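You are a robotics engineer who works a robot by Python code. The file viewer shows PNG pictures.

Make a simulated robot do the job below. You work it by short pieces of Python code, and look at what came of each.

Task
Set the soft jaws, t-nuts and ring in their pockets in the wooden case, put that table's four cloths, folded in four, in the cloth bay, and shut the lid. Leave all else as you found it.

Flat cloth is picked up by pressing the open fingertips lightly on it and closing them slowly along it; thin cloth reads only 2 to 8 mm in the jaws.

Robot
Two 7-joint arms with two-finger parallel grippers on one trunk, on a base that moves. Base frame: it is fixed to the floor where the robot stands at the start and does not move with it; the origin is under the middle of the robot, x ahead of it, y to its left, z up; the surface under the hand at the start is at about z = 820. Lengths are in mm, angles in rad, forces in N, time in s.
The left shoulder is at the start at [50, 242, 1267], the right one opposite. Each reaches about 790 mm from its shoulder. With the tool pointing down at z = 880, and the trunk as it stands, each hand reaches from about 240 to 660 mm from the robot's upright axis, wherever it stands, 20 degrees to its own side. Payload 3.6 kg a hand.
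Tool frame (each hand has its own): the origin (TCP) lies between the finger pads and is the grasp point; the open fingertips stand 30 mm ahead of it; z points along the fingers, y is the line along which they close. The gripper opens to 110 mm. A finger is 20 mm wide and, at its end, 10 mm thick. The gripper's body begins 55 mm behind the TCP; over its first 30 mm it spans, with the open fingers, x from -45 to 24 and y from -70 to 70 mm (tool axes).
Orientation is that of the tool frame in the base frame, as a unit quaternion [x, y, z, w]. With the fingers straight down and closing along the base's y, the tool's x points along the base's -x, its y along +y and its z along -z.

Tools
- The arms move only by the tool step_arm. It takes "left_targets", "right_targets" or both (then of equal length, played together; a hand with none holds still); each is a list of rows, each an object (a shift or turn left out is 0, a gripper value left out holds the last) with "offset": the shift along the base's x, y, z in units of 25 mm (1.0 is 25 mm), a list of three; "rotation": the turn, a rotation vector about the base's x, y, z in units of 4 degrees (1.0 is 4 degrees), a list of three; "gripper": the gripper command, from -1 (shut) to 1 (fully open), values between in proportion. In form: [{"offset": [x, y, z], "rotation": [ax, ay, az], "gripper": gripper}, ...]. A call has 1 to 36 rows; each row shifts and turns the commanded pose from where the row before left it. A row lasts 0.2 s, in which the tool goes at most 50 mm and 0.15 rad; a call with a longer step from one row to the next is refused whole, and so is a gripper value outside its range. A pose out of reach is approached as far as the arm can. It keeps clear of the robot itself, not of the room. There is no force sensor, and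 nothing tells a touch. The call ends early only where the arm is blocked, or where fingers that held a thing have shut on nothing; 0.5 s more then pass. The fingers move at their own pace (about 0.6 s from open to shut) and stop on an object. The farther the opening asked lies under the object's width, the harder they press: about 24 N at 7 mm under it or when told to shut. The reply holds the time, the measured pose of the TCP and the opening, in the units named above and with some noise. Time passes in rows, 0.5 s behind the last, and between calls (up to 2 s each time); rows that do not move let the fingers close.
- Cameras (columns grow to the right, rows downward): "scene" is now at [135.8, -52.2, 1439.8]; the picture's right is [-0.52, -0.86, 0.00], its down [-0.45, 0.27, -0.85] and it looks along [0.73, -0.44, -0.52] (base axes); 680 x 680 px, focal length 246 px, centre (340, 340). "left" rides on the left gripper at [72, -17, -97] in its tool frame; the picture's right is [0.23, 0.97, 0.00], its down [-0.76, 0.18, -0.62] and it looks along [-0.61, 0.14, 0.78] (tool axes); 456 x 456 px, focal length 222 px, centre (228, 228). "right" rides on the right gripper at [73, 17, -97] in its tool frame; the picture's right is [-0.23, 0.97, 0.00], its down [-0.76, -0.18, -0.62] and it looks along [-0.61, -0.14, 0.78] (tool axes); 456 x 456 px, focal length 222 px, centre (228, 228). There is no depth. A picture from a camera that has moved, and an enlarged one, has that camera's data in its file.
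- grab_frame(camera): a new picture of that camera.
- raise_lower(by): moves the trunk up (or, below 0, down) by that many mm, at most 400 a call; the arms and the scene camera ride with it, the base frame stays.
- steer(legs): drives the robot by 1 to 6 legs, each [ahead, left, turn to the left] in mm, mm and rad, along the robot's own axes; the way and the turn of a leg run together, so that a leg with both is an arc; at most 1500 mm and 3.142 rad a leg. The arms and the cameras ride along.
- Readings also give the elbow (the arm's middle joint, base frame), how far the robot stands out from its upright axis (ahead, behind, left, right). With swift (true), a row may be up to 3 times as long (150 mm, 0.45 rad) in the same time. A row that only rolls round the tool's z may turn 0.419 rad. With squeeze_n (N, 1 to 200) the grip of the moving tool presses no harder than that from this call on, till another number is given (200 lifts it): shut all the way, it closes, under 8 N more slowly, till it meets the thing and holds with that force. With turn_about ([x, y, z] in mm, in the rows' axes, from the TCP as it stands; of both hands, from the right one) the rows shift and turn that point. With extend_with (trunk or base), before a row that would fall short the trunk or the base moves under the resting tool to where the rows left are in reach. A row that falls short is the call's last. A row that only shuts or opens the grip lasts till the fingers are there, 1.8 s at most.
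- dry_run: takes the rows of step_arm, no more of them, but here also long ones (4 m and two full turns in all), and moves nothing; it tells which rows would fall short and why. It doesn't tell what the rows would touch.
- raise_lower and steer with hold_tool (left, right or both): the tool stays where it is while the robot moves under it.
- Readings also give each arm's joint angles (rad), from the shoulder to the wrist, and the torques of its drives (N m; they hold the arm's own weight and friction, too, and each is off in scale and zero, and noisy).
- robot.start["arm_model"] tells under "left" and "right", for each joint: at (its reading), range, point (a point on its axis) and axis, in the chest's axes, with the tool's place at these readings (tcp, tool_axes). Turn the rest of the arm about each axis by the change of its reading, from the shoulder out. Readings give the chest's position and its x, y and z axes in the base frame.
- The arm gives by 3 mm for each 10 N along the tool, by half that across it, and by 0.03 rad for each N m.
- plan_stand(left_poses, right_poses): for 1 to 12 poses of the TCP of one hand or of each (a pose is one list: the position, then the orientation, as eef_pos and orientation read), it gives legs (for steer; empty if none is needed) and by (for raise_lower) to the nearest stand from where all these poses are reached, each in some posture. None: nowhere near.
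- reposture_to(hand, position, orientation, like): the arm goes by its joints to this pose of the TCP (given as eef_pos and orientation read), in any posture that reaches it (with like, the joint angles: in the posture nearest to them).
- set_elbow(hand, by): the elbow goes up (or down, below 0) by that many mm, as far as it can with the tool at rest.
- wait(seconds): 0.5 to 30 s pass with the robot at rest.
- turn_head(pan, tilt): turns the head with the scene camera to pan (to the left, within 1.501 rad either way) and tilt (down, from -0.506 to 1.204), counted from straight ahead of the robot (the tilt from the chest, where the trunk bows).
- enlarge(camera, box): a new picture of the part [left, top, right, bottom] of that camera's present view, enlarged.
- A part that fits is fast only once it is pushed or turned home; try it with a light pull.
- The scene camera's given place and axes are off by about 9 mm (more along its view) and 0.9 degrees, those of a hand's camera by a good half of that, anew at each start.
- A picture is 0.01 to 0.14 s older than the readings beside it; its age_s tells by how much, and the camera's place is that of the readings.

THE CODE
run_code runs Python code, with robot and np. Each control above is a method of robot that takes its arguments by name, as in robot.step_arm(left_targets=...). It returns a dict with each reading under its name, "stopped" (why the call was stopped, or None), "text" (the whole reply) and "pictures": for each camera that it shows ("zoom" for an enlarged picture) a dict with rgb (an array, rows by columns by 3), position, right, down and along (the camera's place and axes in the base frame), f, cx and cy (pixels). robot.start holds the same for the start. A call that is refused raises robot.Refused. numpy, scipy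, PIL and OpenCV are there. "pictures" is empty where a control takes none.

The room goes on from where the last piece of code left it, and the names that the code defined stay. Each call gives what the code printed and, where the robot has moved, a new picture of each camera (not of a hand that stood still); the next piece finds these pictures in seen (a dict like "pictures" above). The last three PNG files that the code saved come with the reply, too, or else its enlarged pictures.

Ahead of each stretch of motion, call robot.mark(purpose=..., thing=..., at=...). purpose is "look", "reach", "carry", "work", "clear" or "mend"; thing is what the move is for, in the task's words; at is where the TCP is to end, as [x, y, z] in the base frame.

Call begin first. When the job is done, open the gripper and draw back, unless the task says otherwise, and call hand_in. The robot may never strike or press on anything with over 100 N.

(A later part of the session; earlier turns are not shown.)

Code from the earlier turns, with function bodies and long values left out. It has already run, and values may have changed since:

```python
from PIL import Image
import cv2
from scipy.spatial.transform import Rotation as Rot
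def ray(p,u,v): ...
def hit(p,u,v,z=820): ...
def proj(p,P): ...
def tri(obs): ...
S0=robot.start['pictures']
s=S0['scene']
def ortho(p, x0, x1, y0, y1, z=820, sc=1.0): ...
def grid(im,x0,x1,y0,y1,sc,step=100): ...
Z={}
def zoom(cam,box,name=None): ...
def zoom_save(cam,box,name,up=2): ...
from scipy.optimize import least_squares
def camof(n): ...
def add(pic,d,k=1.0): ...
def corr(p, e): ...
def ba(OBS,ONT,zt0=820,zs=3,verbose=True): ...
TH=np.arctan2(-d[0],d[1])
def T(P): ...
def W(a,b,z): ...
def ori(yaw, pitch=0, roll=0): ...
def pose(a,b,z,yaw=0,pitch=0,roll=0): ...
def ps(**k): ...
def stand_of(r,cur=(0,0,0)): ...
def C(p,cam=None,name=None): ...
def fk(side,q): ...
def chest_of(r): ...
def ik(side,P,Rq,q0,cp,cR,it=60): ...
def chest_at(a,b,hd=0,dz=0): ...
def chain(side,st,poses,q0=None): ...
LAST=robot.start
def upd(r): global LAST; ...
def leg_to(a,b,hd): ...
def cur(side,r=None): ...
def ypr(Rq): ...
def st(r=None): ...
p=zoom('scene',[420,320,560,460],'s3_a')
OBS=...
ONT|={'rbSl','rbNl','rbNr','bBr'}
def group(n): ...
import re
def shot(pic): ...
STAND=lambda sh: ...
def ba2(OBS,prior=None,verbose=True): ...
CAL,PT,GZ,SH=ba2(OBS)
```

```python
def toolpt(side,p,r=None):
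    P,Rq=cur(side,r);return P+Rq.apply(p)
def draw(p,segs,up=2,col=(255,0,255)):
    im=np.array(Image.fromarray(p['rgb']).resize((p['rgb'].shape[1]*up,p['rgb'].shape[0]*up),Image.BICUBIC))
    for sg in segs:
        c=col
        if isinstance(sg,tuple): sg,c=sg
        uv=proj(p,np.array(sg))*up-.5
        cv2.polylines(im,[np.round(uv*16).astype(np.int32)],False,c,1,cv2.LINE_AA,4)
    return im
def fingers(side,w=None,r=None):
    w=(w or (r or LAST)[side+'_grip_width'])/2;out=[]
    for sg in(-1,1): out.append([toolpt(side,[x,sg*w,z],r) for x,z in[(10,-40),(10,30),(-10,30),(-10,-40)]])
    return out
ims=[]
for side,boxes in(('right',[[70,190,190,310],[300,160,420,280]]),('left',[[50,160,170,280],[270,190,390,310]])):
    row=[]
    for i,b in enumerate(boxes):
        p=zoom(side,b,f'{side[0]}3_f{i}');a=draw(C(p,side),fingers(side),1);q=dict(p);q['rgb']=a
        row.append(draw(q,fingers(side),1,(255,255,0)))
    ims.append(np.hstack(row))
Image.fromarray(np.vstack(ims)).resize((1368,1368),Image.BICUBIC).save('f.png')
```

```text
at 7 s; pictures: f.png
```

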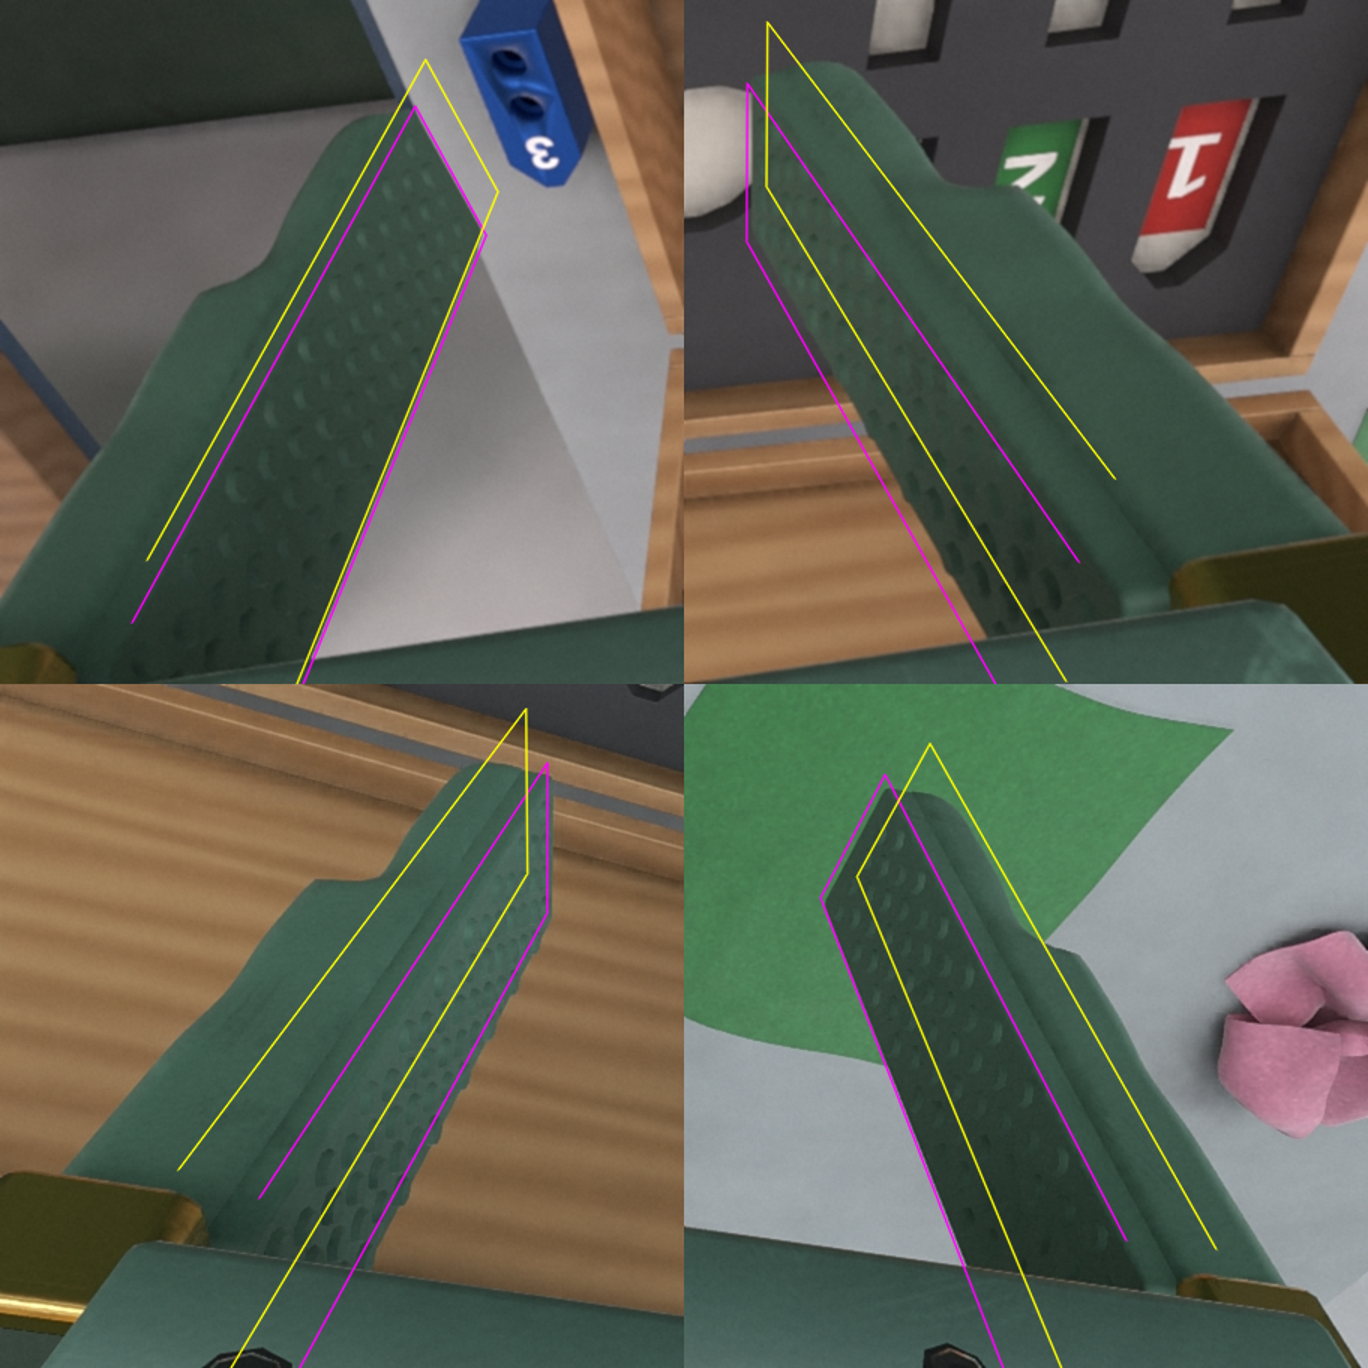

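```python
from scipy.spatial.transform import Slerp
GW={'left':110.,'right':110.}
def gcmd(w): return float(np.clip(2*w/110-1,-1,1))
def wp(a,b,z,yaw=0,pitch=0,roll=0,w=None,v=42,om=.13): return dict(P=W(a,b,z),R=ori(yaw,pitch,roll),w=w,v=v,om=om)
def prof(side,wps,start=None):
    P,Rq=start or cur(side);Ps=[P];Rs=[Rq];ts=[0.];ws=[GW[side]]
    for q in wps:
        d=max(np.linalg.norm(q['P']-Ps[-1])/q['v'],(q['R']*Rs[-1].inv()).magnitude()/q['om'],q.get('n',1e-3))
        Ps.append(q['P']);Rs.append(q['R']);ts.append(ts[-1]+d);ws.append(ws[-1] if q['w'] is None else q['w'])
    return np.array(Ps),Rot.concatenate(Rs),np.array(ts),np.array(ws)
def ease(N,ramp=2):
    v=np.minimum(1,np.minimum(np.arange(N)+1,N-np.arange(N))/(ramp+.5));return np.r_[0,np.cumsum(v)]
def nrows(L,ramp=2):
    N=1
    while ease(N,ramp)[-1]<L-1e-6: N+=1
    return N
def mkrows(pr,N,ramp=2,smooth=1):
    Ps,Rs,ts,ws=pr;e=ease(N,ramp);t=np.clip(e/e[-1]*ts[-1],0,ts[-1])
    P=np.stack([np.interp(t,ts,Ps[:,i]) for i in range(3)],1);Rq=Slerp(ts,Rs)(t);w=np.interp(t,ts,ws)
    if len(ts)>2:
        for _ in range(smooth): P[1:-1]=.25*P[:-2]+.5*P[1:-1]+.25*P[2:]
    return torows(P,Rq,w)
def torows(P,Rq,w):
    return [dict(offset=((P[i+1]-P[i])/25).tolist(),rotation=(np.degrees((Rq[i+1]*Rq[i].inv()).as_rotvec())/4).tolist(),gripper=gcmd(w[i+1])) for i in range(len(P)-1)]
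def go(left=None,right=None,dry=False,ramp=2,smooth=1,quiet=False,start={},**kw):
    pr={sd:prof(sd,w_,start.get(sd)) for sd,w_ in(('left',left),('right',right)) if w_}
    N=max(nrows(p[2][-1],ramp) for p in pr.values());rows={sd+'_targets':mkrows(p,N,ramp,smooth) for sd,p in pr.items()}
    if dry:
        r=robot.dry_run(**{k:v[:36] for k,v in rows.items()});print(N,'rows:',r['text'][:700]);return r
    for i in range(0,N,36):
        r=upd(robot.step_arm(**{k:v[i:i+36] for k,v in rows.items()},**kw))
        if r['stopped']: break
    for sd,p in pr.items(): GW[sd]=p[3][-1]
    if not quiet: print(N,'rows');st()
    return r
def grip(left=None,right=None,**kw):
    rows={sd+'_targets':[dict(gripper=gcmd(w))] for sd,w in(('left',left),('right',right)) if w is not None}
    for sd,w in(('left',left),('right',right)):
        if w is not None: GW[sd]=w
    r=upd(robot.step_arm(**rows,**kw));print('grip',r['left_grip_width'],r['right_grip_width'],r['stopped']);return r
def mark(pu,th,a,b,z): robot.mark(purpose=pu,thing=th,at=[float(round(x,1)) for x in W(a,b,z)])
mv=dict(right=[wp(130,200,1010,85,w=70),wp(124,184,915,104.3,w=60)],left=[wp(150,720,1150,-10),wp(130,760,1040,-30,w=60)])
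go(**mv,dry=True)
print(T(tri([(C(Z['s3'],'scene'),243,232),(C(s,'scene'),244,311),(C(Z['l3'],'left'),222,282)][:2])[0]),T(tri([(C(Z['s3'],'scene'),468,214),(C(s,'scene'),399,303)])[0]))
```

```text
15 rows: right hand would fall short: row 7, 9 (row 7: joint 4 at its end (1 is at the shoulder); short by 17.0 mm and 0.122 rad; another posture of the arm reaches the last pose; with extend_with the robot looks for a place from which the rows are in reach)
[ 448.7  601.  1150.9] [ 479.6  108.4 1133.7]
at 7 s; pictures: scene
```

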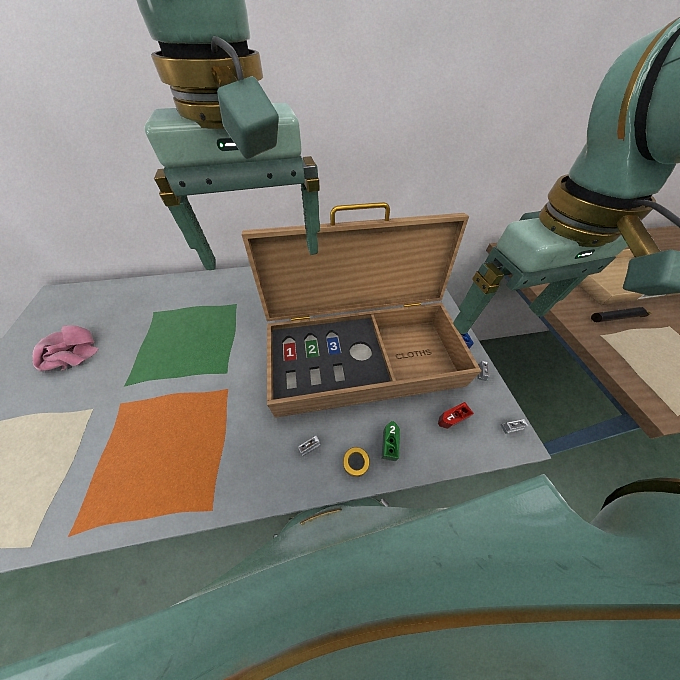

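```python
def go2(**mv):
    pr={sd:prof(sd,mv[sd],mv.get('start',{}).get(sd)) for sd in('left','right') if mv.get(sd)}
    rp=mv.get('ramp',2);N=max(nrows(p[2][-1],rp) for p in pr.values());rows={sd+'_targets':mkrows(p,N,rp,mv.get('smooth',1))[:36] for sd,p in pr.items()}
    r=robot.dry_run(**rows)
    if 'short' in r['text'] and 'would fall short' in r['text']: print('DRY:',r['text'][:600]);return None
    return go(**mv)
mv=dict(right=[wp(175,195,1040,65,w=70),wp(150,186,970,90),wp(124,184,915,104.3,w=60)],left=[wp(190,720,1150,-10),wp(150,760,1040,-30,w=60)])
mark('reach','soft jaws',124,184,915)
r=go2(**mv)
```

```text
15 rows
t 10.3 stopped None | base [-163.4  498.2] 5.5 chest z 1268.3
  left [ 149.9  760.4 1040.2] ypr [-30.1  -0.1  -0.1] w 60.0 q [1.97, 1.0, -2.07, 2.33, -2.05, 1.53, -2.91] elb [  24.6 1007.8 1312.1] tq [14.0, -1.8, 6.9, 1.2, 0.1, -0.0, -0.3]
  right [123.3 184.  915.1] ypr [104.1   0.1   0.1] w 59.0 q [1.58, 1.44, -2.19, 2.37, 1.4, -1.32, -0.3] elb [  -1.9  -36.8 1245.1] tq [6.1, 0.3, 5.1, 2.4, 0.0, -0.1, 0.1]
at 10 s; pictures: scene, right, left
```

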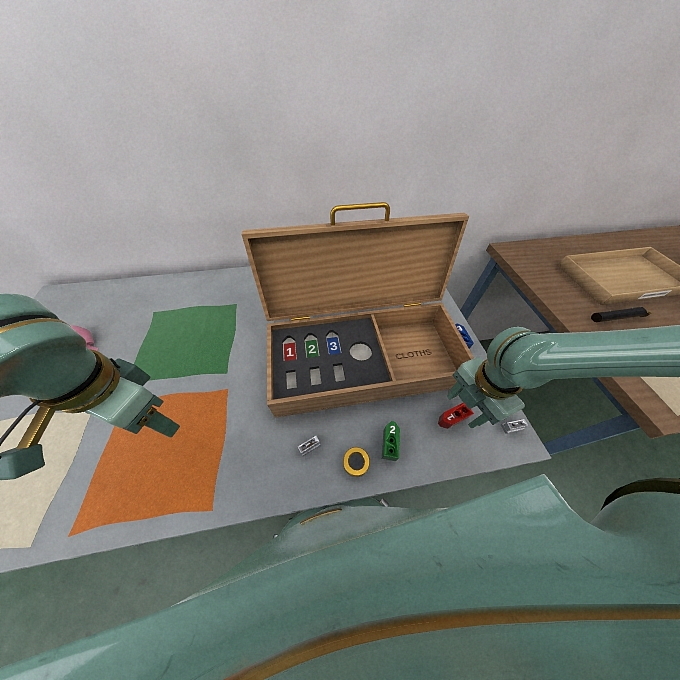

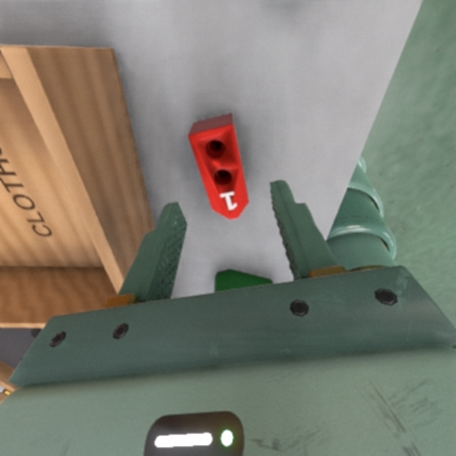

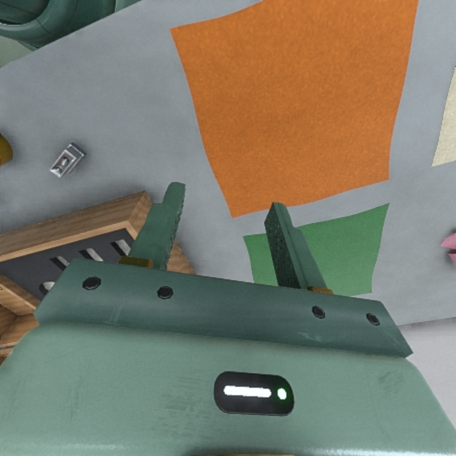

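```python
Z['r4']=seen['right'];Z['l4']=seen['left'];RD4=LAST
p=zoom('right',[155,100,305,250],'r4_a')
red=[PT[n] for n in('rTa','rTb','rSr','rNr','rNl','rSl','rTa')]
Image.fromarray(draw(C(p,'right'),[(red,(0,255,255))]+fingers('right'),2)).save('a.png')
Image.fromarray(p['rgb']).resize((912,912),Image.BICUBIC).save('b.png')
```

```text
at 10 s; pictures: a.png, b.png
```

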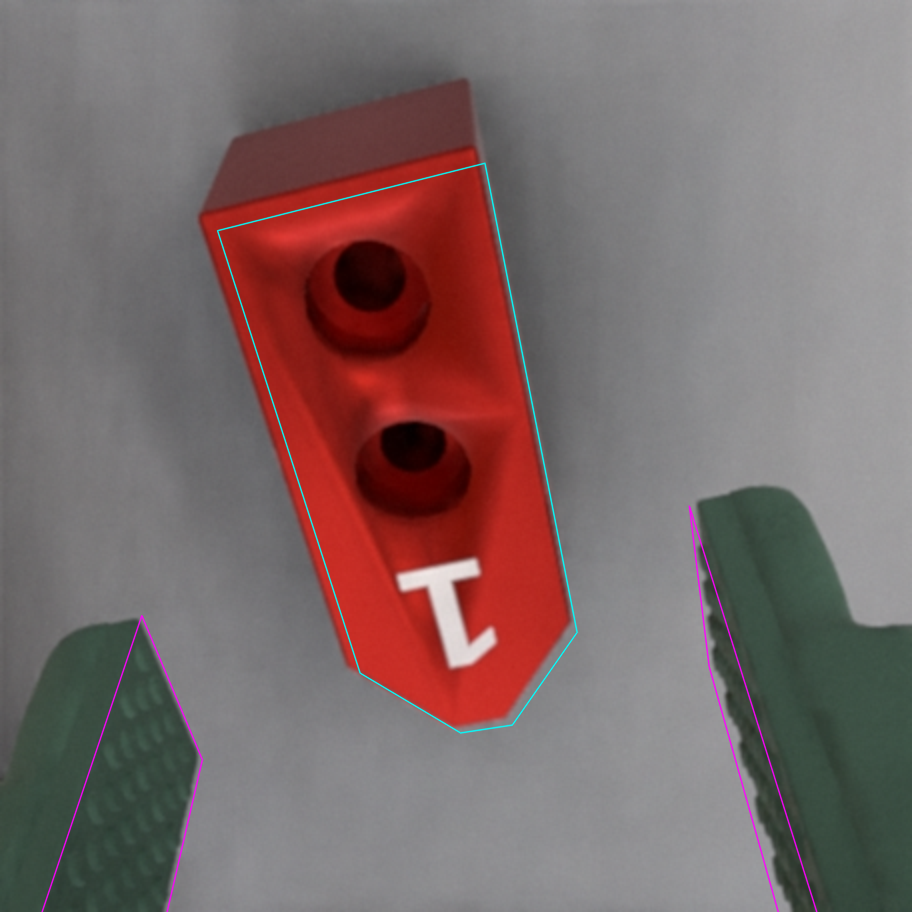

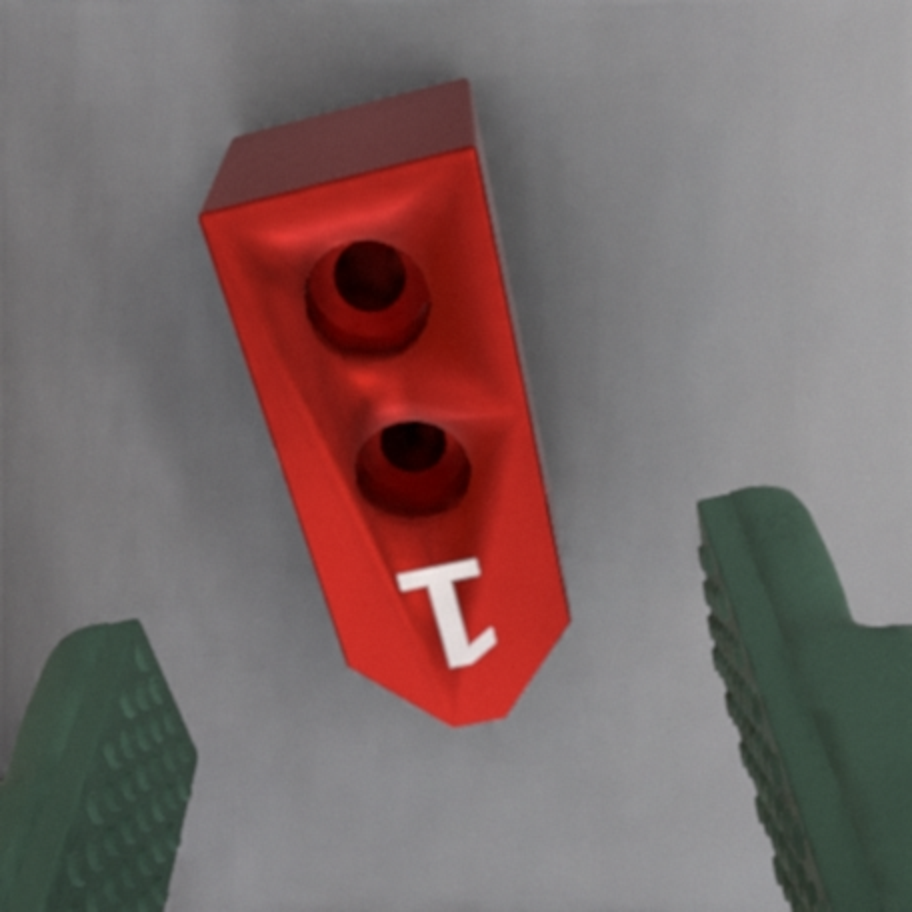

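```python
add('r4_a',dict(rTa=(476,147),rTb=(200,216),rSr=(348,666),rNr=(456,728),rNl=(507,717),rSl=(572,620),rBa=(468,78),rBb=(234,138)),2)
add('r4',dict(kNRb=(113,48)))
add('l4',dict(oNR=(171,28),oFR=(232,217),oFL=(389,179),gNR=(243,236),gNL=(389,203),gFL=(373,293),cFR=(432,167),kNLb=(146,191)))
ONT|={'rBb'}
# hand-camera rays of the finger corners, kept in the tool frame
def intool(p,side,r):
    P,Rq=cur(side,r);q=dict(p);q['position']=Rq.inv().apply(np.array(p['position'])-P)
    for a in('right','down','along'): q[a]=Rq.inv().apply(p[a])
    return q
r3=robot.start
def nominal(p,side):
    q=dict(p);n=NOM[side]
    for a in('position','right','down','along'): q[a]=n[a]
    return q
NOM={sd:intool(Z[sd[0]+'4'],sd,RD4) for sd in('left','right')}
for sd in NOM:
    o=intool(S0[sd],sd,robot.start);print(sd,NOM[sd]['position'],o['position'],(NOM[sd]['along']-o['along'])*1000)
FO=[('right','r3_f0',(1,-1),110,(413/1.5,106/1.5)),('right','r3_f0',(-1,-1),110,(485/1.5,232/1.5)),('right','r3_f1',(1,1),110,(67/1.5,82/1.5)),('right','r3_f1',(-1,1),110,(66/1.5,236/1.5)),
('left','l3_f0',(1,-1),110,(552/1.5,93/1.5)),('left','l3_f0',(-1,-1),110,(551/1.5,233/1.5)),('left','l3_f1',(1,1),110,(202/1.5,106/1.5)),('left','l3_f1',(-1,1),110,(142/1.5,217/1.5)),
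('right','r4_a',(1,-1),60,(138/2,619/2)),('right','r4_a',(-1,-1),60,(198/2,756/2)),('right','r4_a',(1,1),60,(697/2,502/2))]
def ba2(OBS,verbose=True):
    names=sorted({o[1] for o in OBS});shots=sorted({shot(o[0]) for o in OBS});gs=list(GZ);cams=['scene','left','right']
    first={}
    for o in OBS: first.setdefault(o[1],o)
    X0=np.array([hit(corr(Z[first[n][0]],CAL[camof(first[n][0])]),*first[n][2:],GZ[group(n)])[:2] for n in names])
    gi=np.array([gs.index(group(n)) for n in names]);pics=sorted({o[0] for o in OBS})
    idx={k:np.array([names.index(o[1]) for o in OBS if o[0]==k]) for k in pics};uv={k:np.array([o[2:] for o in OBS if o[0]==k]) for k in pics}
    n0=18+3+len(gs)+2;n1=n0+6*len(shots);sc6=np.array([1,1,1,.001,.001,.001])
    def cam(x,k):
        sh=shot(k);e=x[6*cams.index(camof(k)):][:6]+x[n0+6*shots.index(sh):][:6];q=corr(Z[k],e*sc6)
        if STAND(sh)==0:
            Rz=Rot.from_euler('z',x[20]*.001).as_matrix();q['position']=Rz@q['position']+[x[18],x[19],0]
            for a in('right','down','along'): q[a]=Rz@q[a]
        return q
    def pts(x): return np.c_[x[n1:].reshape(-1,2),x[21:n0][gi]]
    def fres(x): return np.concatenate([(proj(corr(nominal(Z[k],sd),x[6*cams.index(sd):][:6]*sc6),[sx*x[n0-2],sy*(w/2+x[n0-1]),30])-q)/1.5 for sd,k,(sx,sy),w,q in FO])
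    def res(x):
        X=pts(x);r=[((proj(cam(x,k),X[idx[k]])-uv[k])/max(.7*Z[k]['f']/900,.5)).ravel() for k in pics]
        r+=[x[:6]/[5,5,8,10,10,10],x[6:12]/[4,4,6,6,6,6],x[12:18]/[4,4,6,6,6,6],x[18:21]/[8,8,10],[(x[21]-820)/3],fres(x),[x[n0-1]/.5]]
        for i,sh in enumerate(shots): r.append(x[n0+6*i:][:6]/([.7,.7,.7,1,1,1] if sh[0]=='s' else [2,2,2,4,4,4]))
        return np.concatenate(r)
    so=least_squares(res,np.r_[np.concatenate([CAL[c]/sc6 for c in cams]),0,0,0,[GZ[g] for g in gs],9.5,0,np.zeros(6*len(shots)),X0.ravel()],loss='soft_l1',f_scale=2)
    x=so.x;X=pts(x)
    if verbose:
        print(x[:18].reshape(3,6),'stand',x[18:21],{g:float(z) for g,z in zip(gs,x[21:n0].round(1))},'finger',x[n0-2:n0],fres(x))
        for i,sh in enumerate(shots): print(sh,x[n0+6*i:][:6])
        print({k:round(float((proj(cam(x,k),X[idx[k]])-uv[k]).std()),2) for k in pics})
    return {c:x[6*i:6*i+6]*sc6 for i,c in enumerate(cams)},dict(zip(names,X)),dict(zip(gs,x[21:n0])),{sh:x[n0+6*i:][:6]*sc6 for i,sh in enumerate(shots)}
CAL,PT,GZ,SH=ba2(OBS)
def part(pre):
    if pre in 'rgb':
        bl,br=(PT['rTa'],PT['rTb']) if pre=='r' else (PT[pre+'Tl'],PT[pre+'Tr']);b=T((bl+br)/2);n=T((PT[pre+'Nl']+PT[pre+'Nr'])/2);wd=np.linalg.norm(bl-br)
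    elif pre[0]=='j': b=T((PT[pre+'NL']+PT[pre+'NR'])/2);n=T((PT[pre+'PL']+PT[pre+'PR'])/2);wd=np.linalg.norm(PT[pre+'NL']-PT[pre+'NR'])
    else:
        c=[T(PT[pre+k]) for k in('NL','NR','FR','FL')]
        if np.linalg.norm(c[0]-c[1])>np.linalg.norm(c[1]-c[2]): c=[c[3],c[0],c[1],c[2]]
        b=(c[0]+c[1])/2;n=(c[2]+c[3])/2;wd=np.linalg.norm(c[0]-c[1])
    return ((b+n)/2).round(1),round(float(np.degrees(np.arctan2(*(n-b)[1::-1]))),1),round(float(np.linalg.norm(n-b)),1),round(float(wd),1)
for k in('r','g','b','j1','j2','j3','t1','t2','t3','n1','n2','n3'): print(k,part(k))
pc=C(Z['r4_a'],'right')
for z in(850,852,854): print(z,[T(hit(pc,u/2,v/2,z))[:2] for u,v in[(476,147),(200,216),(456,728),(507,717)]])
```

```text
left [ 72.7 -17.5 -96.8] [ 73.2 -17.2 -96.4] [ 0.6 -0.3  0.5]
right [ 73.2  17.4 -97.2] [ 73.3  17.2 -97.1] [ 0.2 -0.1  0.1]
[[ -4.7 -17.   -2.    6.1  16.9   3.3]
 [  0.3  -3.  -10.6   7.2   5.1   5.5]
 [  0.3  -4.1  -0.6   9.    6.8  -3.8]] stand [-1.5  0.2 -1.3] {'table': 816.8, 'foam': 883.2, 'floor': 872.4, 'rim': 899.3, 'nut': 841.1, 'jaw': 851.2} finger [9.5 0.1] [ 0.3  0.4 -1.3 -0.6 -0.2  0.4 -0.1 -0.6  0.1 -0.2  0.2  0.8  0.2 -1.8 -0.5  0.9  0.4 -0.4 -0.  -0.   0.9  0.8]
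l1 [ 0.1  0.9 -0.7  2.   0.6  1.4]
l3 [-0.4 -0.4 -1.1 -0.6 -0.2  2.6]
l4 [ 0.6 -0.4 -0.4  1.5  1.5  1.7]
r1 [-0.6 -0.  -1.1  4.4  4.7 -3. ]
r3 [ 0.6 -2.1 -0.4  1.1  0.5 -4.4]
r4 [ 1.   0.1  1.4 -1.8  0.6  2.7]
s1 [-0.5 -0.   0.   0.1 -0.2 -0.2]
s2 [0.3 0.6 0.1 0.7 0.2 0.5]
s3 [ 0.1 -0.8 -0.1 -0.8  0.1 -0.3]
{'l3': 0.74, 'l3_pock': 0.33, 'l4': 0.38, 'l_case': 0.64, 'l_cloths': 0.3, 'r3_a': 0.45, 'r3_b': 0.44, 'r3_blue': 0.32, 'r4': 0.07, 'r4_a': 0.26, 'r_case': 0.82, 'r_parts2': 0.42, 's': 0.36, 's2_case': 0.87, 's2_cloths': 0.48, 's3': 0.59, 's3_a': 0.65, 's3_pock': 0.66, 's_parts1': 0.84, 's_parts2': 1.19, 's_pock': 0.69}
r (array([123.9, 183.6, 851.2]), 104.4, 75.6, 31.5)
g (array([ 96.5, 348.5, 851.2]), -19.7, 75.8, 31.3)
b (array([344.6,  60.3, 851.2]), 0.2, 75.5, 31.3)
j1 (array([353.6, 556.6, 883.2]), 0.1, 78.4, 34.1)
j2 (array([353.6, 498.6, 883.2]), 0.7, 78.3, 34.0)
j3 (array([353.6, 440.1, 883.2]), 0.2, 78.5, 33.6)
t1 (array([261. , 556.7, 883.2]), 0.2, 48.1, 24.1)
t2 (array([260.9, 498.3, 883.2]), 0.2, 48.3, 24.2)
t3 (array([260.9, 439.8, 883.2]), 0.1, 48.2, 24.2)
n1 (array([118. , 532. , 841.1]), -68.3, 45.9, 15.2)
n2 (array([ 80.4,  48. , 841.1]), -88.6, 46.1, 15.0)
n3 (array([230.1,  45.1, 841.1]), -25.1, 45.8, 16.3)
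850 [array([119.3, 142.4]), array([150.3, 150.3]), array([119.2, 221.5]), array([111.8, 219.4])]
852 [array([119.3, 141.9]), array([150. , 149.8]), array([119.2, 220. ]), array([112. , 217.9])]
854 [array([119.4, 141.4]), array([149.6, 149.2]), array([119.3, 218.6]), array([112.1, 216.5])]
at 10 s; pictures: none, as the robot has not moved
```

```python
mark('reach','soft jaws',125.1,182.4,863.6)
r=go2(right=[wp(125.1,182.4,863.6,104.5,w=52,v=22)],ramp=1)
r=grip(right=0)
if 26<r['right_grip_width']<33:
    mark('carry','soft jaws',353.6,556.6,938)
    r=go2(right=[wp(128,186,935,100,v=30),wp(190,290,975,65),wp(335,530,968,3),wp(353.6,556.6,938,0.2,v=22)])
```

```text
4 rows
t 11.6 stopped None | base [-163.4  498.2] 5.5 chest z 1268.3
  left [ 149.3  760.4 1039.9] ypr [-30.1  -0.1  -0.1] w 60.0 q [1.97, 1.0, -2.07, 2.34, -2.06, 1.53, -2.91] elb [  24.6 1007.8 1312.1] tq [13.3, -1.2, 6.6, 0.7, 0.1, -0.1, -0.2]
  right [125.1 182.7 863.8] ypr [104.7  -0.1  -0.2] w 52.0 q [1.45, 1.33, -2.22, 2.24, 1.22, -1.15, -0.28] elb [  25.5  -25.3 1230. ] tq [6.8, 1.9, 4.6, 2.8, -0.0, -0.0, 0.0]
grip 60.0 31.5 None
20 rows
t 16.7 stopped None | base [-163.4  498.2] 5.5 chest z 1268.3
  left [ 149.7  760.3 1039.9] ypr [-30.1  -0.2  -0.1] w 60.0 q [1.97, 1.0, -2.07, 2.34, -2.06, 1.53, -2.91] elb [  24.6 1007.8 1312.1] tq [13.1, -1.0, 6.7, 1.0, 0.1, -0.1, -0.2]
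  right [353.1 556.2 937.8] ypr [0.1 0.3 0.1] w 31.5 q [1.55, -0.01, -1.91, 1.04, 2.06, -1.45, 1.56] elb [ 212.7  320.8 1224. ] tq [18.0, -0.8, 6.9, -0.5, 0.0, 0.0, -0.0]
at 17 s; pictures: scene, right
```

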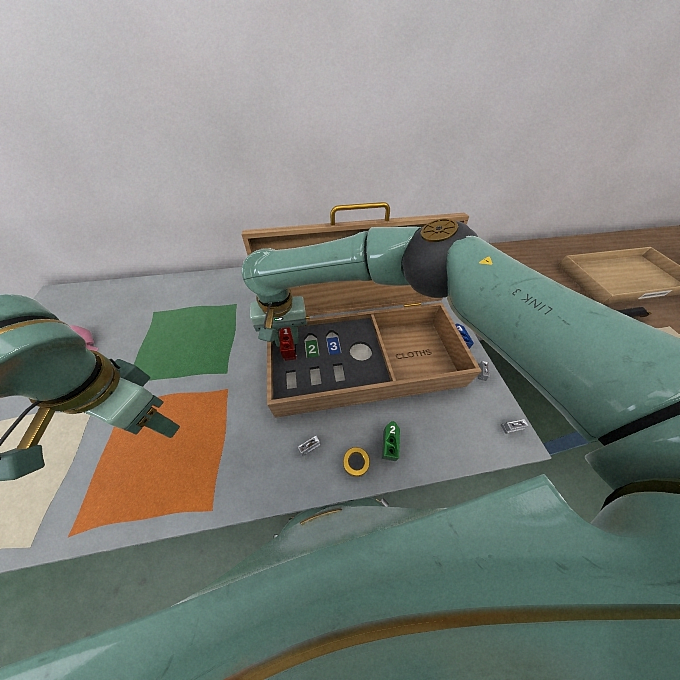

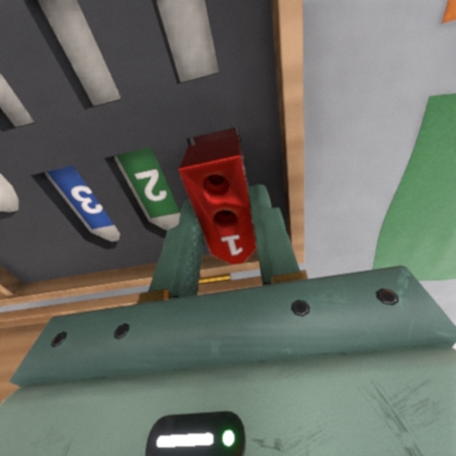

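```python
Z['r5']=seen['right']
zoom_save('right',[95,50,315,270],'r5_a',3)
p=zoom('scene',[258,312,328,382],'s5_a')
Image.fromarray(p['rgb']).save('b.png')
```

```text
at 17 s; pictures: r5_a.png, b.png
```

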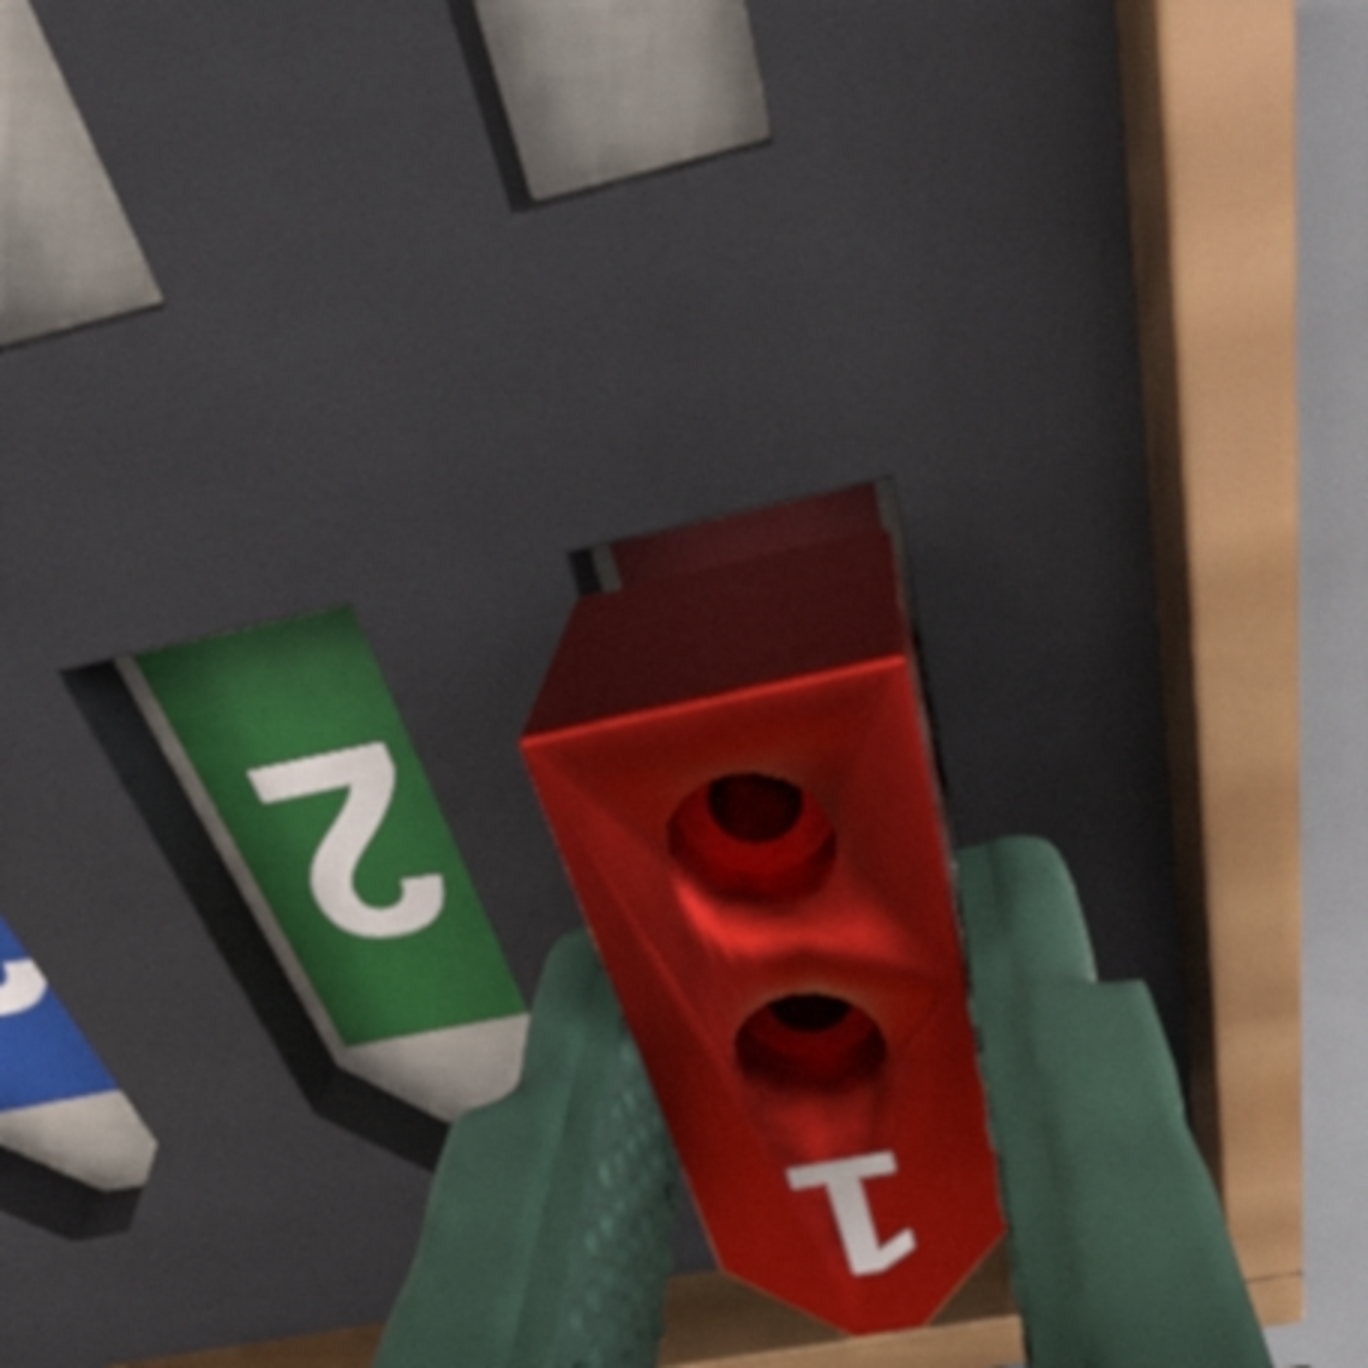

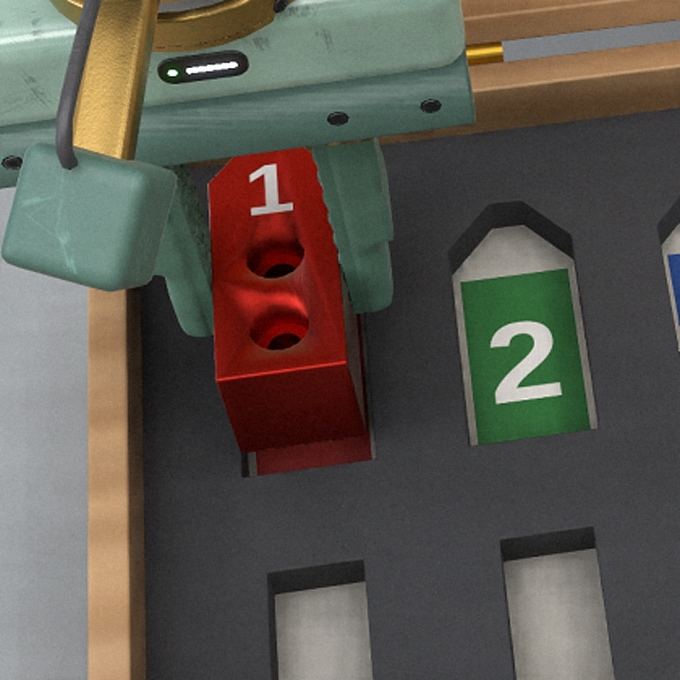

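```python
MOD={}
for i,bc in zip('123',(556.7,498.35,440.0)):
    for k,(a,db) in dict(NL=(314.4,17.1),NR=(314.4,-17.1),SL=(377.7,17.1),SR=(377.7,-17.1),PL=(392.8,4.1),PR=(392.8,-4.1)).items(): MOD['j'+i+k]=W(a,bc+db,883.2)
    for k,(a,db) in dict(NL=(236.8,12.1),NR=(236.8,-12.1),FL=(285.05,12.1),FR=(285.05,-12.1)).items(): MOD['t'+i+k]=W(a,bc+db,883.2)
for k in('dNL','dNR','dFL','dFR','kNLt','kFLt'): MOD[k]=PT[k]
JAW=dict(Tl=(-37.8,15.7,34.4),Tr=(-37.8,-15.7,34.4),Bl=(-37.8,15.7,0),Br=(-37.8,-15.7,0),Sl=(24,15.7,34.4),Sr=(24,-15.7,34.4),Nl=(37.8,3.9,34.4),Nr=(37.8,-3.9,34.4))
NUT=dict(Tl=(-22.95,7.6,24.3),Tr=(-22.95,-7.6,24.3),Fl=(22.95,7.6,24.3),Fr=(22.95,-7.6,24.3),Bl=(-22.95,10.7,0),Br=(-22.95,-10.7,0))
def pnp(pic,d,k):
    p=C(Z[pic],camof(pic));X=np.array([MOD[n] for n in d]);uv=np.array(list(d.values()))/k;sc6=np.array([1,1,1,.001,.001,.001])
    so=least_squares(lambda e:np.r_[(proj(corr(p,e*sc6),X)-uv).ravel()/.6,e/[3,3,3,6,6,6]],np.zeros(6),loss='soft_l1',f_scale=2)
    print(pic,'cam corr',so.x,'res',round(float((proj(corr(p,so.x*sc6),X)-uv).std()),2));return corr(p,so.x*sc6)
def fitobj(model,views,x0,tilt=1.0,zs=20):
    def X(x): 
        Rq=Rot.from_euler('z',TH)*Rot.from_euler('ZYX',x[3:],degrees=True);return {n:W(*x[:3])+Rq.apply(v) for n,v in model.items()}
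    def res(x):
        P=X(x);return np.concatenate([(proj(p,np.array([P[n] for n in d]))-np.array(list(d.values()))/k).ravel()/.7 for p,d,k in views]+[x[4:]/tilt,[(x[2]-x0[2])/zs]])
    so=least_squares(res,np.r_[x0,0,0],loss='soft_l1',f_scale=2);print('obj a,b,z,yaw,pitch,roll',so.x.round(2).tolist(),'res',res(so.x).std().round(2));return so.x
c1=pnp('r5_a',dict(j1NR=(566,550),j1NL=(892,475),j2NR=(60,671),j2NL=(352,603),j2SR=(312,1110),t1FR=(510,213),t1FL=(773,143),t2FL=(164,303),j3PR=(78,1241),j3PL=(129,1233)),3)
c2=pnp('s5_a',dict(j1NL=(241,478),j1NR=(376,458),j2NL=(469,446),j2NR=(599,428),j2SL=(448,250),j2SR=(572,233),j2PL=(488,203),j2PR=(518,200),t1FL=(267,574),t1FR=(364,560),t2FL=(500,540),t2FR=(594,526)),1)
v1=(c1,dict(Tr=(521,744),Tl=(906,655),Br=(577,600),Bl=(888,529),Sr=(720,1269),Nr=(851,1335),Nl=(925,1328),Sl=(1006,1232)),3)
v2=(c2,dict(Tl=(216,380),Tr=(346,362),Bl=(239,452),Br=(369,434),Sl=(207,183),Nl=(236,156)),1)
for v in([v1],[v2],[v1,v2]): x=fitobj(JAW,v,[353,556,891,0])
```

```text
r5_a cam corr [ 1.3 -0.7  1.2 -5.   0.9 -3.9] res 0.53
s5_a cam corr [-1.  -1.   1.8 -2.   1.5  3.2] res 0.86
obj a,b,z,yaw,pitch,roll [354.81, 556.68, 891.17, -0.29, 0.02, -0.25] res 1.3
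obj a,b,z,yaw,pitch,roll [358.8, 558.77, 885.21, 1.22, -0.33, 0.69] res 8.12
obj a,b,z,yaw,pitch,roll [354.91, 556.84, 890.94, 0.12, -0.29, -0.27] res 7.02
at 17 s; pictures: none, as the robot has not moved
```

```python
del v2[1]['Nl']
x=fitobj(JAW,[v1,v2],[353,556,891,0])
def here(side):
    P,Rq=cur(side);return np.r_[T(P),ypr(Rq)]
def seat(side,x,tgt,thing,yaw=0.2,floor=872.4,extra=0.):
    h=here(side);d=np.array([tgt[0]-x[0],tgt[1]-x[1],floor-x[2]-extra]);e=h[:3]+d;print('shift',d,'yaw',yaw-x[3])
    mark('carry',thing,*e);y=h[3]+yaw-x[3]
    return go(**{side:[wp(e[0],e[1],h[2]-3,y,h[4],h[5],v=4),wp(*e,y,h[4],h[5],v=6)]},ramp=1,smooth=0)
if abs(x[0]-354.8)<1 and abs(x[1]-556.7)<1: r=seat('right',x,(353.6,556.7),'soft jaws')
```

```text
obj a,b,z,yaw,pitch,roll [354.99, 556.71, 890.95, -0.07, -0.39, -0.3] res 1.84
shift [ -1.4  -0.  -18.5] yaw 0.26752801663577463
5 rows
t 18.0 stopped None | base [-163.4  498.2] 5.5 chest z 1268.4
  left [ 149.6  760.3 1039.9] ypr [-30.1  -0.1  -0.1] w 60.0 q [1.97, 1.0, -2.07, 2.34, -2.06, 1.53, -2.91] elb [  24.6 1007.8 1312.1] tq [13.2, -1.3, 6.9, 0.8, 0.0, -0.1, -0.2]
  right [352.2 556.6 920.6] ypr [0.1 0.2 0. ] w 31.5 q [1.51, -0.02, -1.92, 1.0, 2.04, -1.43, 1.54] elb [ 209.8  325.3 1212. ] tq [15.8, -2.1, 6.2, -0.5, 0.1, 0.2, 0.0]
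at 18 s; pictures: scene, right
```

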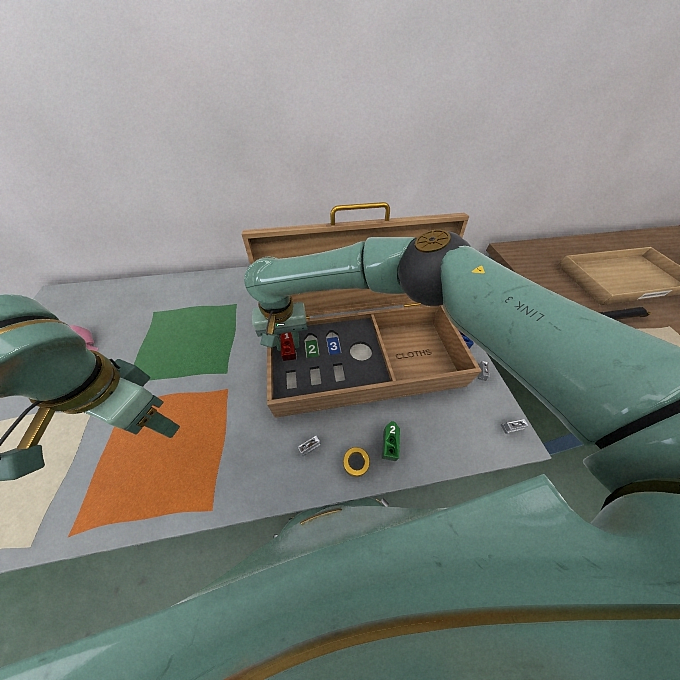

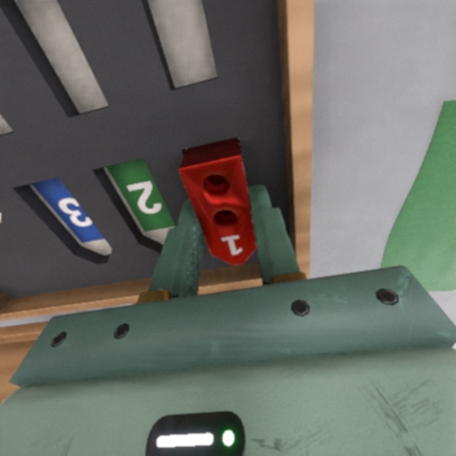

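```python
mark('clear','soft jaws',351,556,965)
r=grip(right=44)
h=here('right')
mark('reach','soft jaws',96.5,348.5,912)
r=go2(right=[wp(h[0],h[1],958,0,v=28),wp(300,510,972,-4),wp(140,375,958,-17,w=56),wp(96.5,348.5,912,-19.7,w=56,v=30)])
p=zoom('right',[155,100,305,250],'r6_a');Image.fromarray(p['rgb']).resize((912,912),Image.BICUBIC).save('a.png')
p=zoom('scene',[262,312,362,412]);Image.fromarray(p['rgb']).save('b.png')
```

```text
grip 60.0 43.5 None
12 rows
t 21.5 stopped None | base [-163.4  498.2] 5.5 chest z 1267.9
  left [ 149.5  760.3 1039.7] ypr [-30.1  -0.1  -0.1] w 60.0 q [1.97, 1.0, -2.07, 2.34, -2.06, 1.53, -2.91] elb [  24.3 1008.7 1311.9] tq [13.8, -1.0, 7.2, 1.5, 0.2, -0.0, -0.3]
  right [ 96.4 347.8 912.4] ypr [-19.6   0.2   0.2] w 55.5 q [1.51, 0.75, -2.17, 2.44, 1.36, -1.46, 2.68] elb [ 164.9   89.8 1215.8] tq [9.6, 0.1, 5.0, 2.9, 0.0, -0.0, 0.0]
at 21 s; pictures: scene, right, a.png, b.png
```

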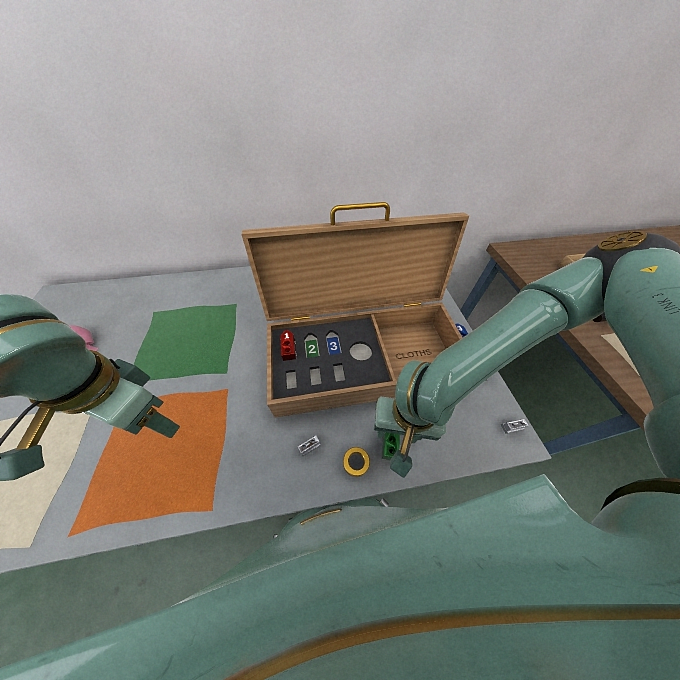

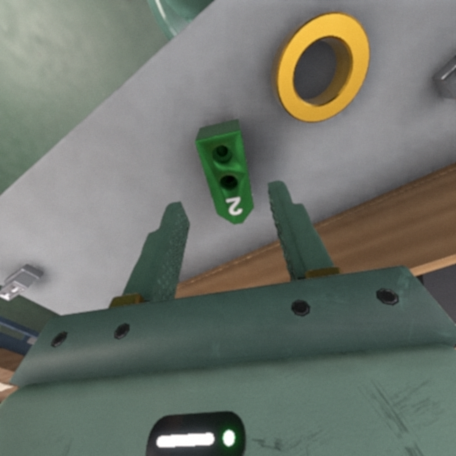

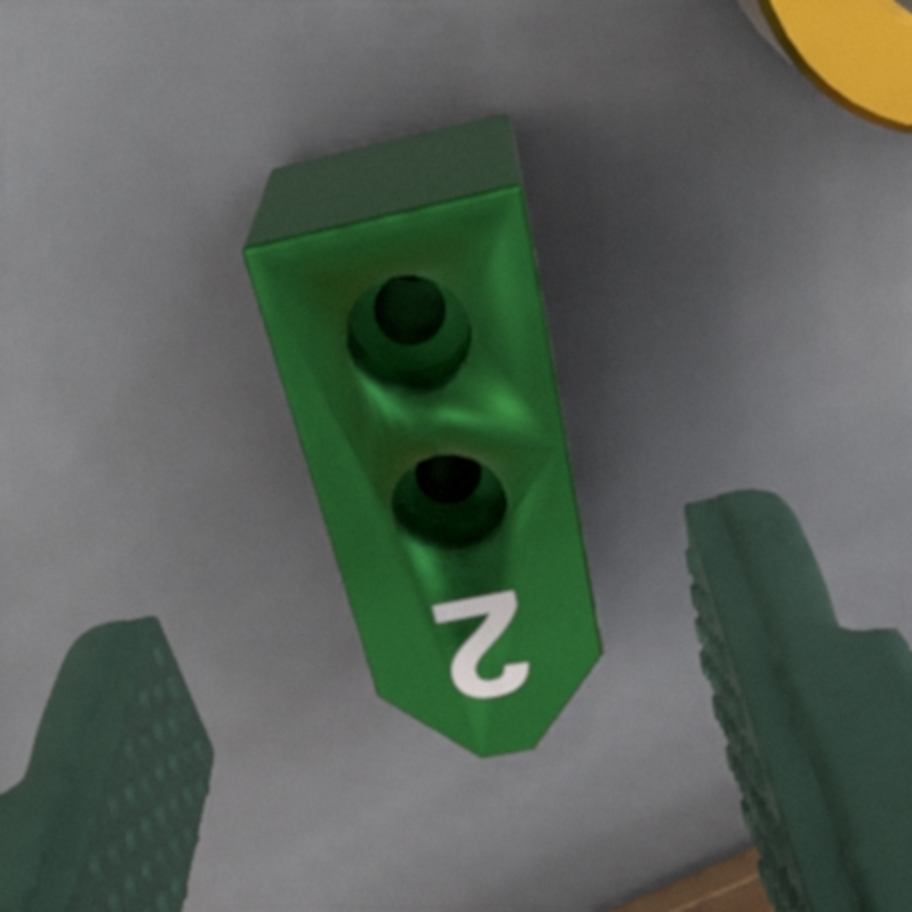

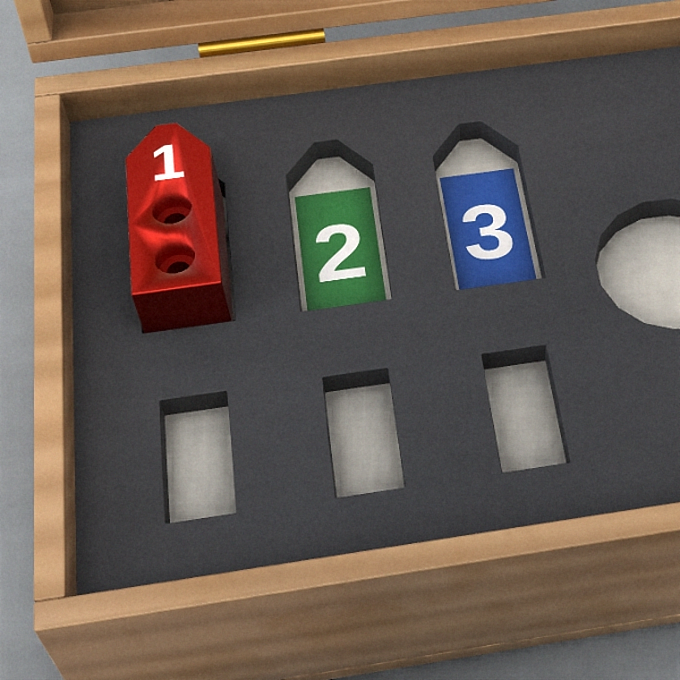

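```python
Z['r6']=seen['right']
x=fitobj(JAW,[(C(Z['r6_a'],'right'),dict(Tr=(244,250),Tl=(523,184),Br=(274,169),Bl=(508,114),Sr=(378,694),Nr=(482,758),Nl=(535,748),Sl=(603,653)),2)],[96.5,348.5,817,-19.7],tilt=.3)
def pick(side,x,h,thing,wopen,wr):
    mark('reach',thing,x[0],x[1],x[2]+h)
    hh=here(side)
    go(**{side:[wp(x[0],x[1],x[2]+h+.45*(hh[2]-x[2]-h),x[3],w=wopen,v=22),wp(x[0],x[1],x[2]+h,x[3],w=wopen,v=20)]},ramp=1,quiet=True);print('at',here(side))
    r=grip(**{side:0});return wr[0]<r[side+'_grip_width']<wr[1]
if abs(x[2]-817)<4 and pick('right',x,46,'soft jaws',52,(27,34)):
    mark('carry','soft jaws',352.4,498.6,938)
    r=go2(right=[wp(102,352,935,-18,v=30),wp(150,380,972,-14),wp(332,486,968,0),wp(352.4,498.6,938,0.3,v=22)])
    zoom_save('right',[95,50,315,270],'r7_a',3)
    p=zoom('scene',[275,312,345,382],'s7_a');Image.fromarray(p['rgb']).save('b.png')
```

```text
obj a,b,z,yaw,pitch,roll [99.15, 349.11, 817.74, -19.99, -0.14, 0.0] res 0.5
at [ 99.1 349.1 863.6 -20.   -0.4  -0. ]
grip 60.0 31.5 None
13 rows
t 27.3 stopped None | base [-163.4  498.2] 5.5 chest z 1268.3
  left [ 149.8  760.4 1039.8] ypr [-30.1  -0.2  -0.1] w 60.0 q [1.97, 1.0, -2.07, 2.34, -2.06, 1.53, -2.91] elb [  24.6 1007.9 1312.1] tq [13.3, -1.3, 6.9, 1.1, 0.1, -0.1, -0.3]
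  right [352.7 498.8 938.1] ypr [-0.1  0.1 -0.3] w 31.5 q [1.5, 0.2, -1.8, 1.24, 1.95, -1.52, 1.61] elb [ 216.1  258.1 1213. ] tq [17.4, -1.4, 7.9, 0.1, -0.1, 0.1, 0.0]
at 27 s; pictures: scene, right, r7_a.png, b.png
```

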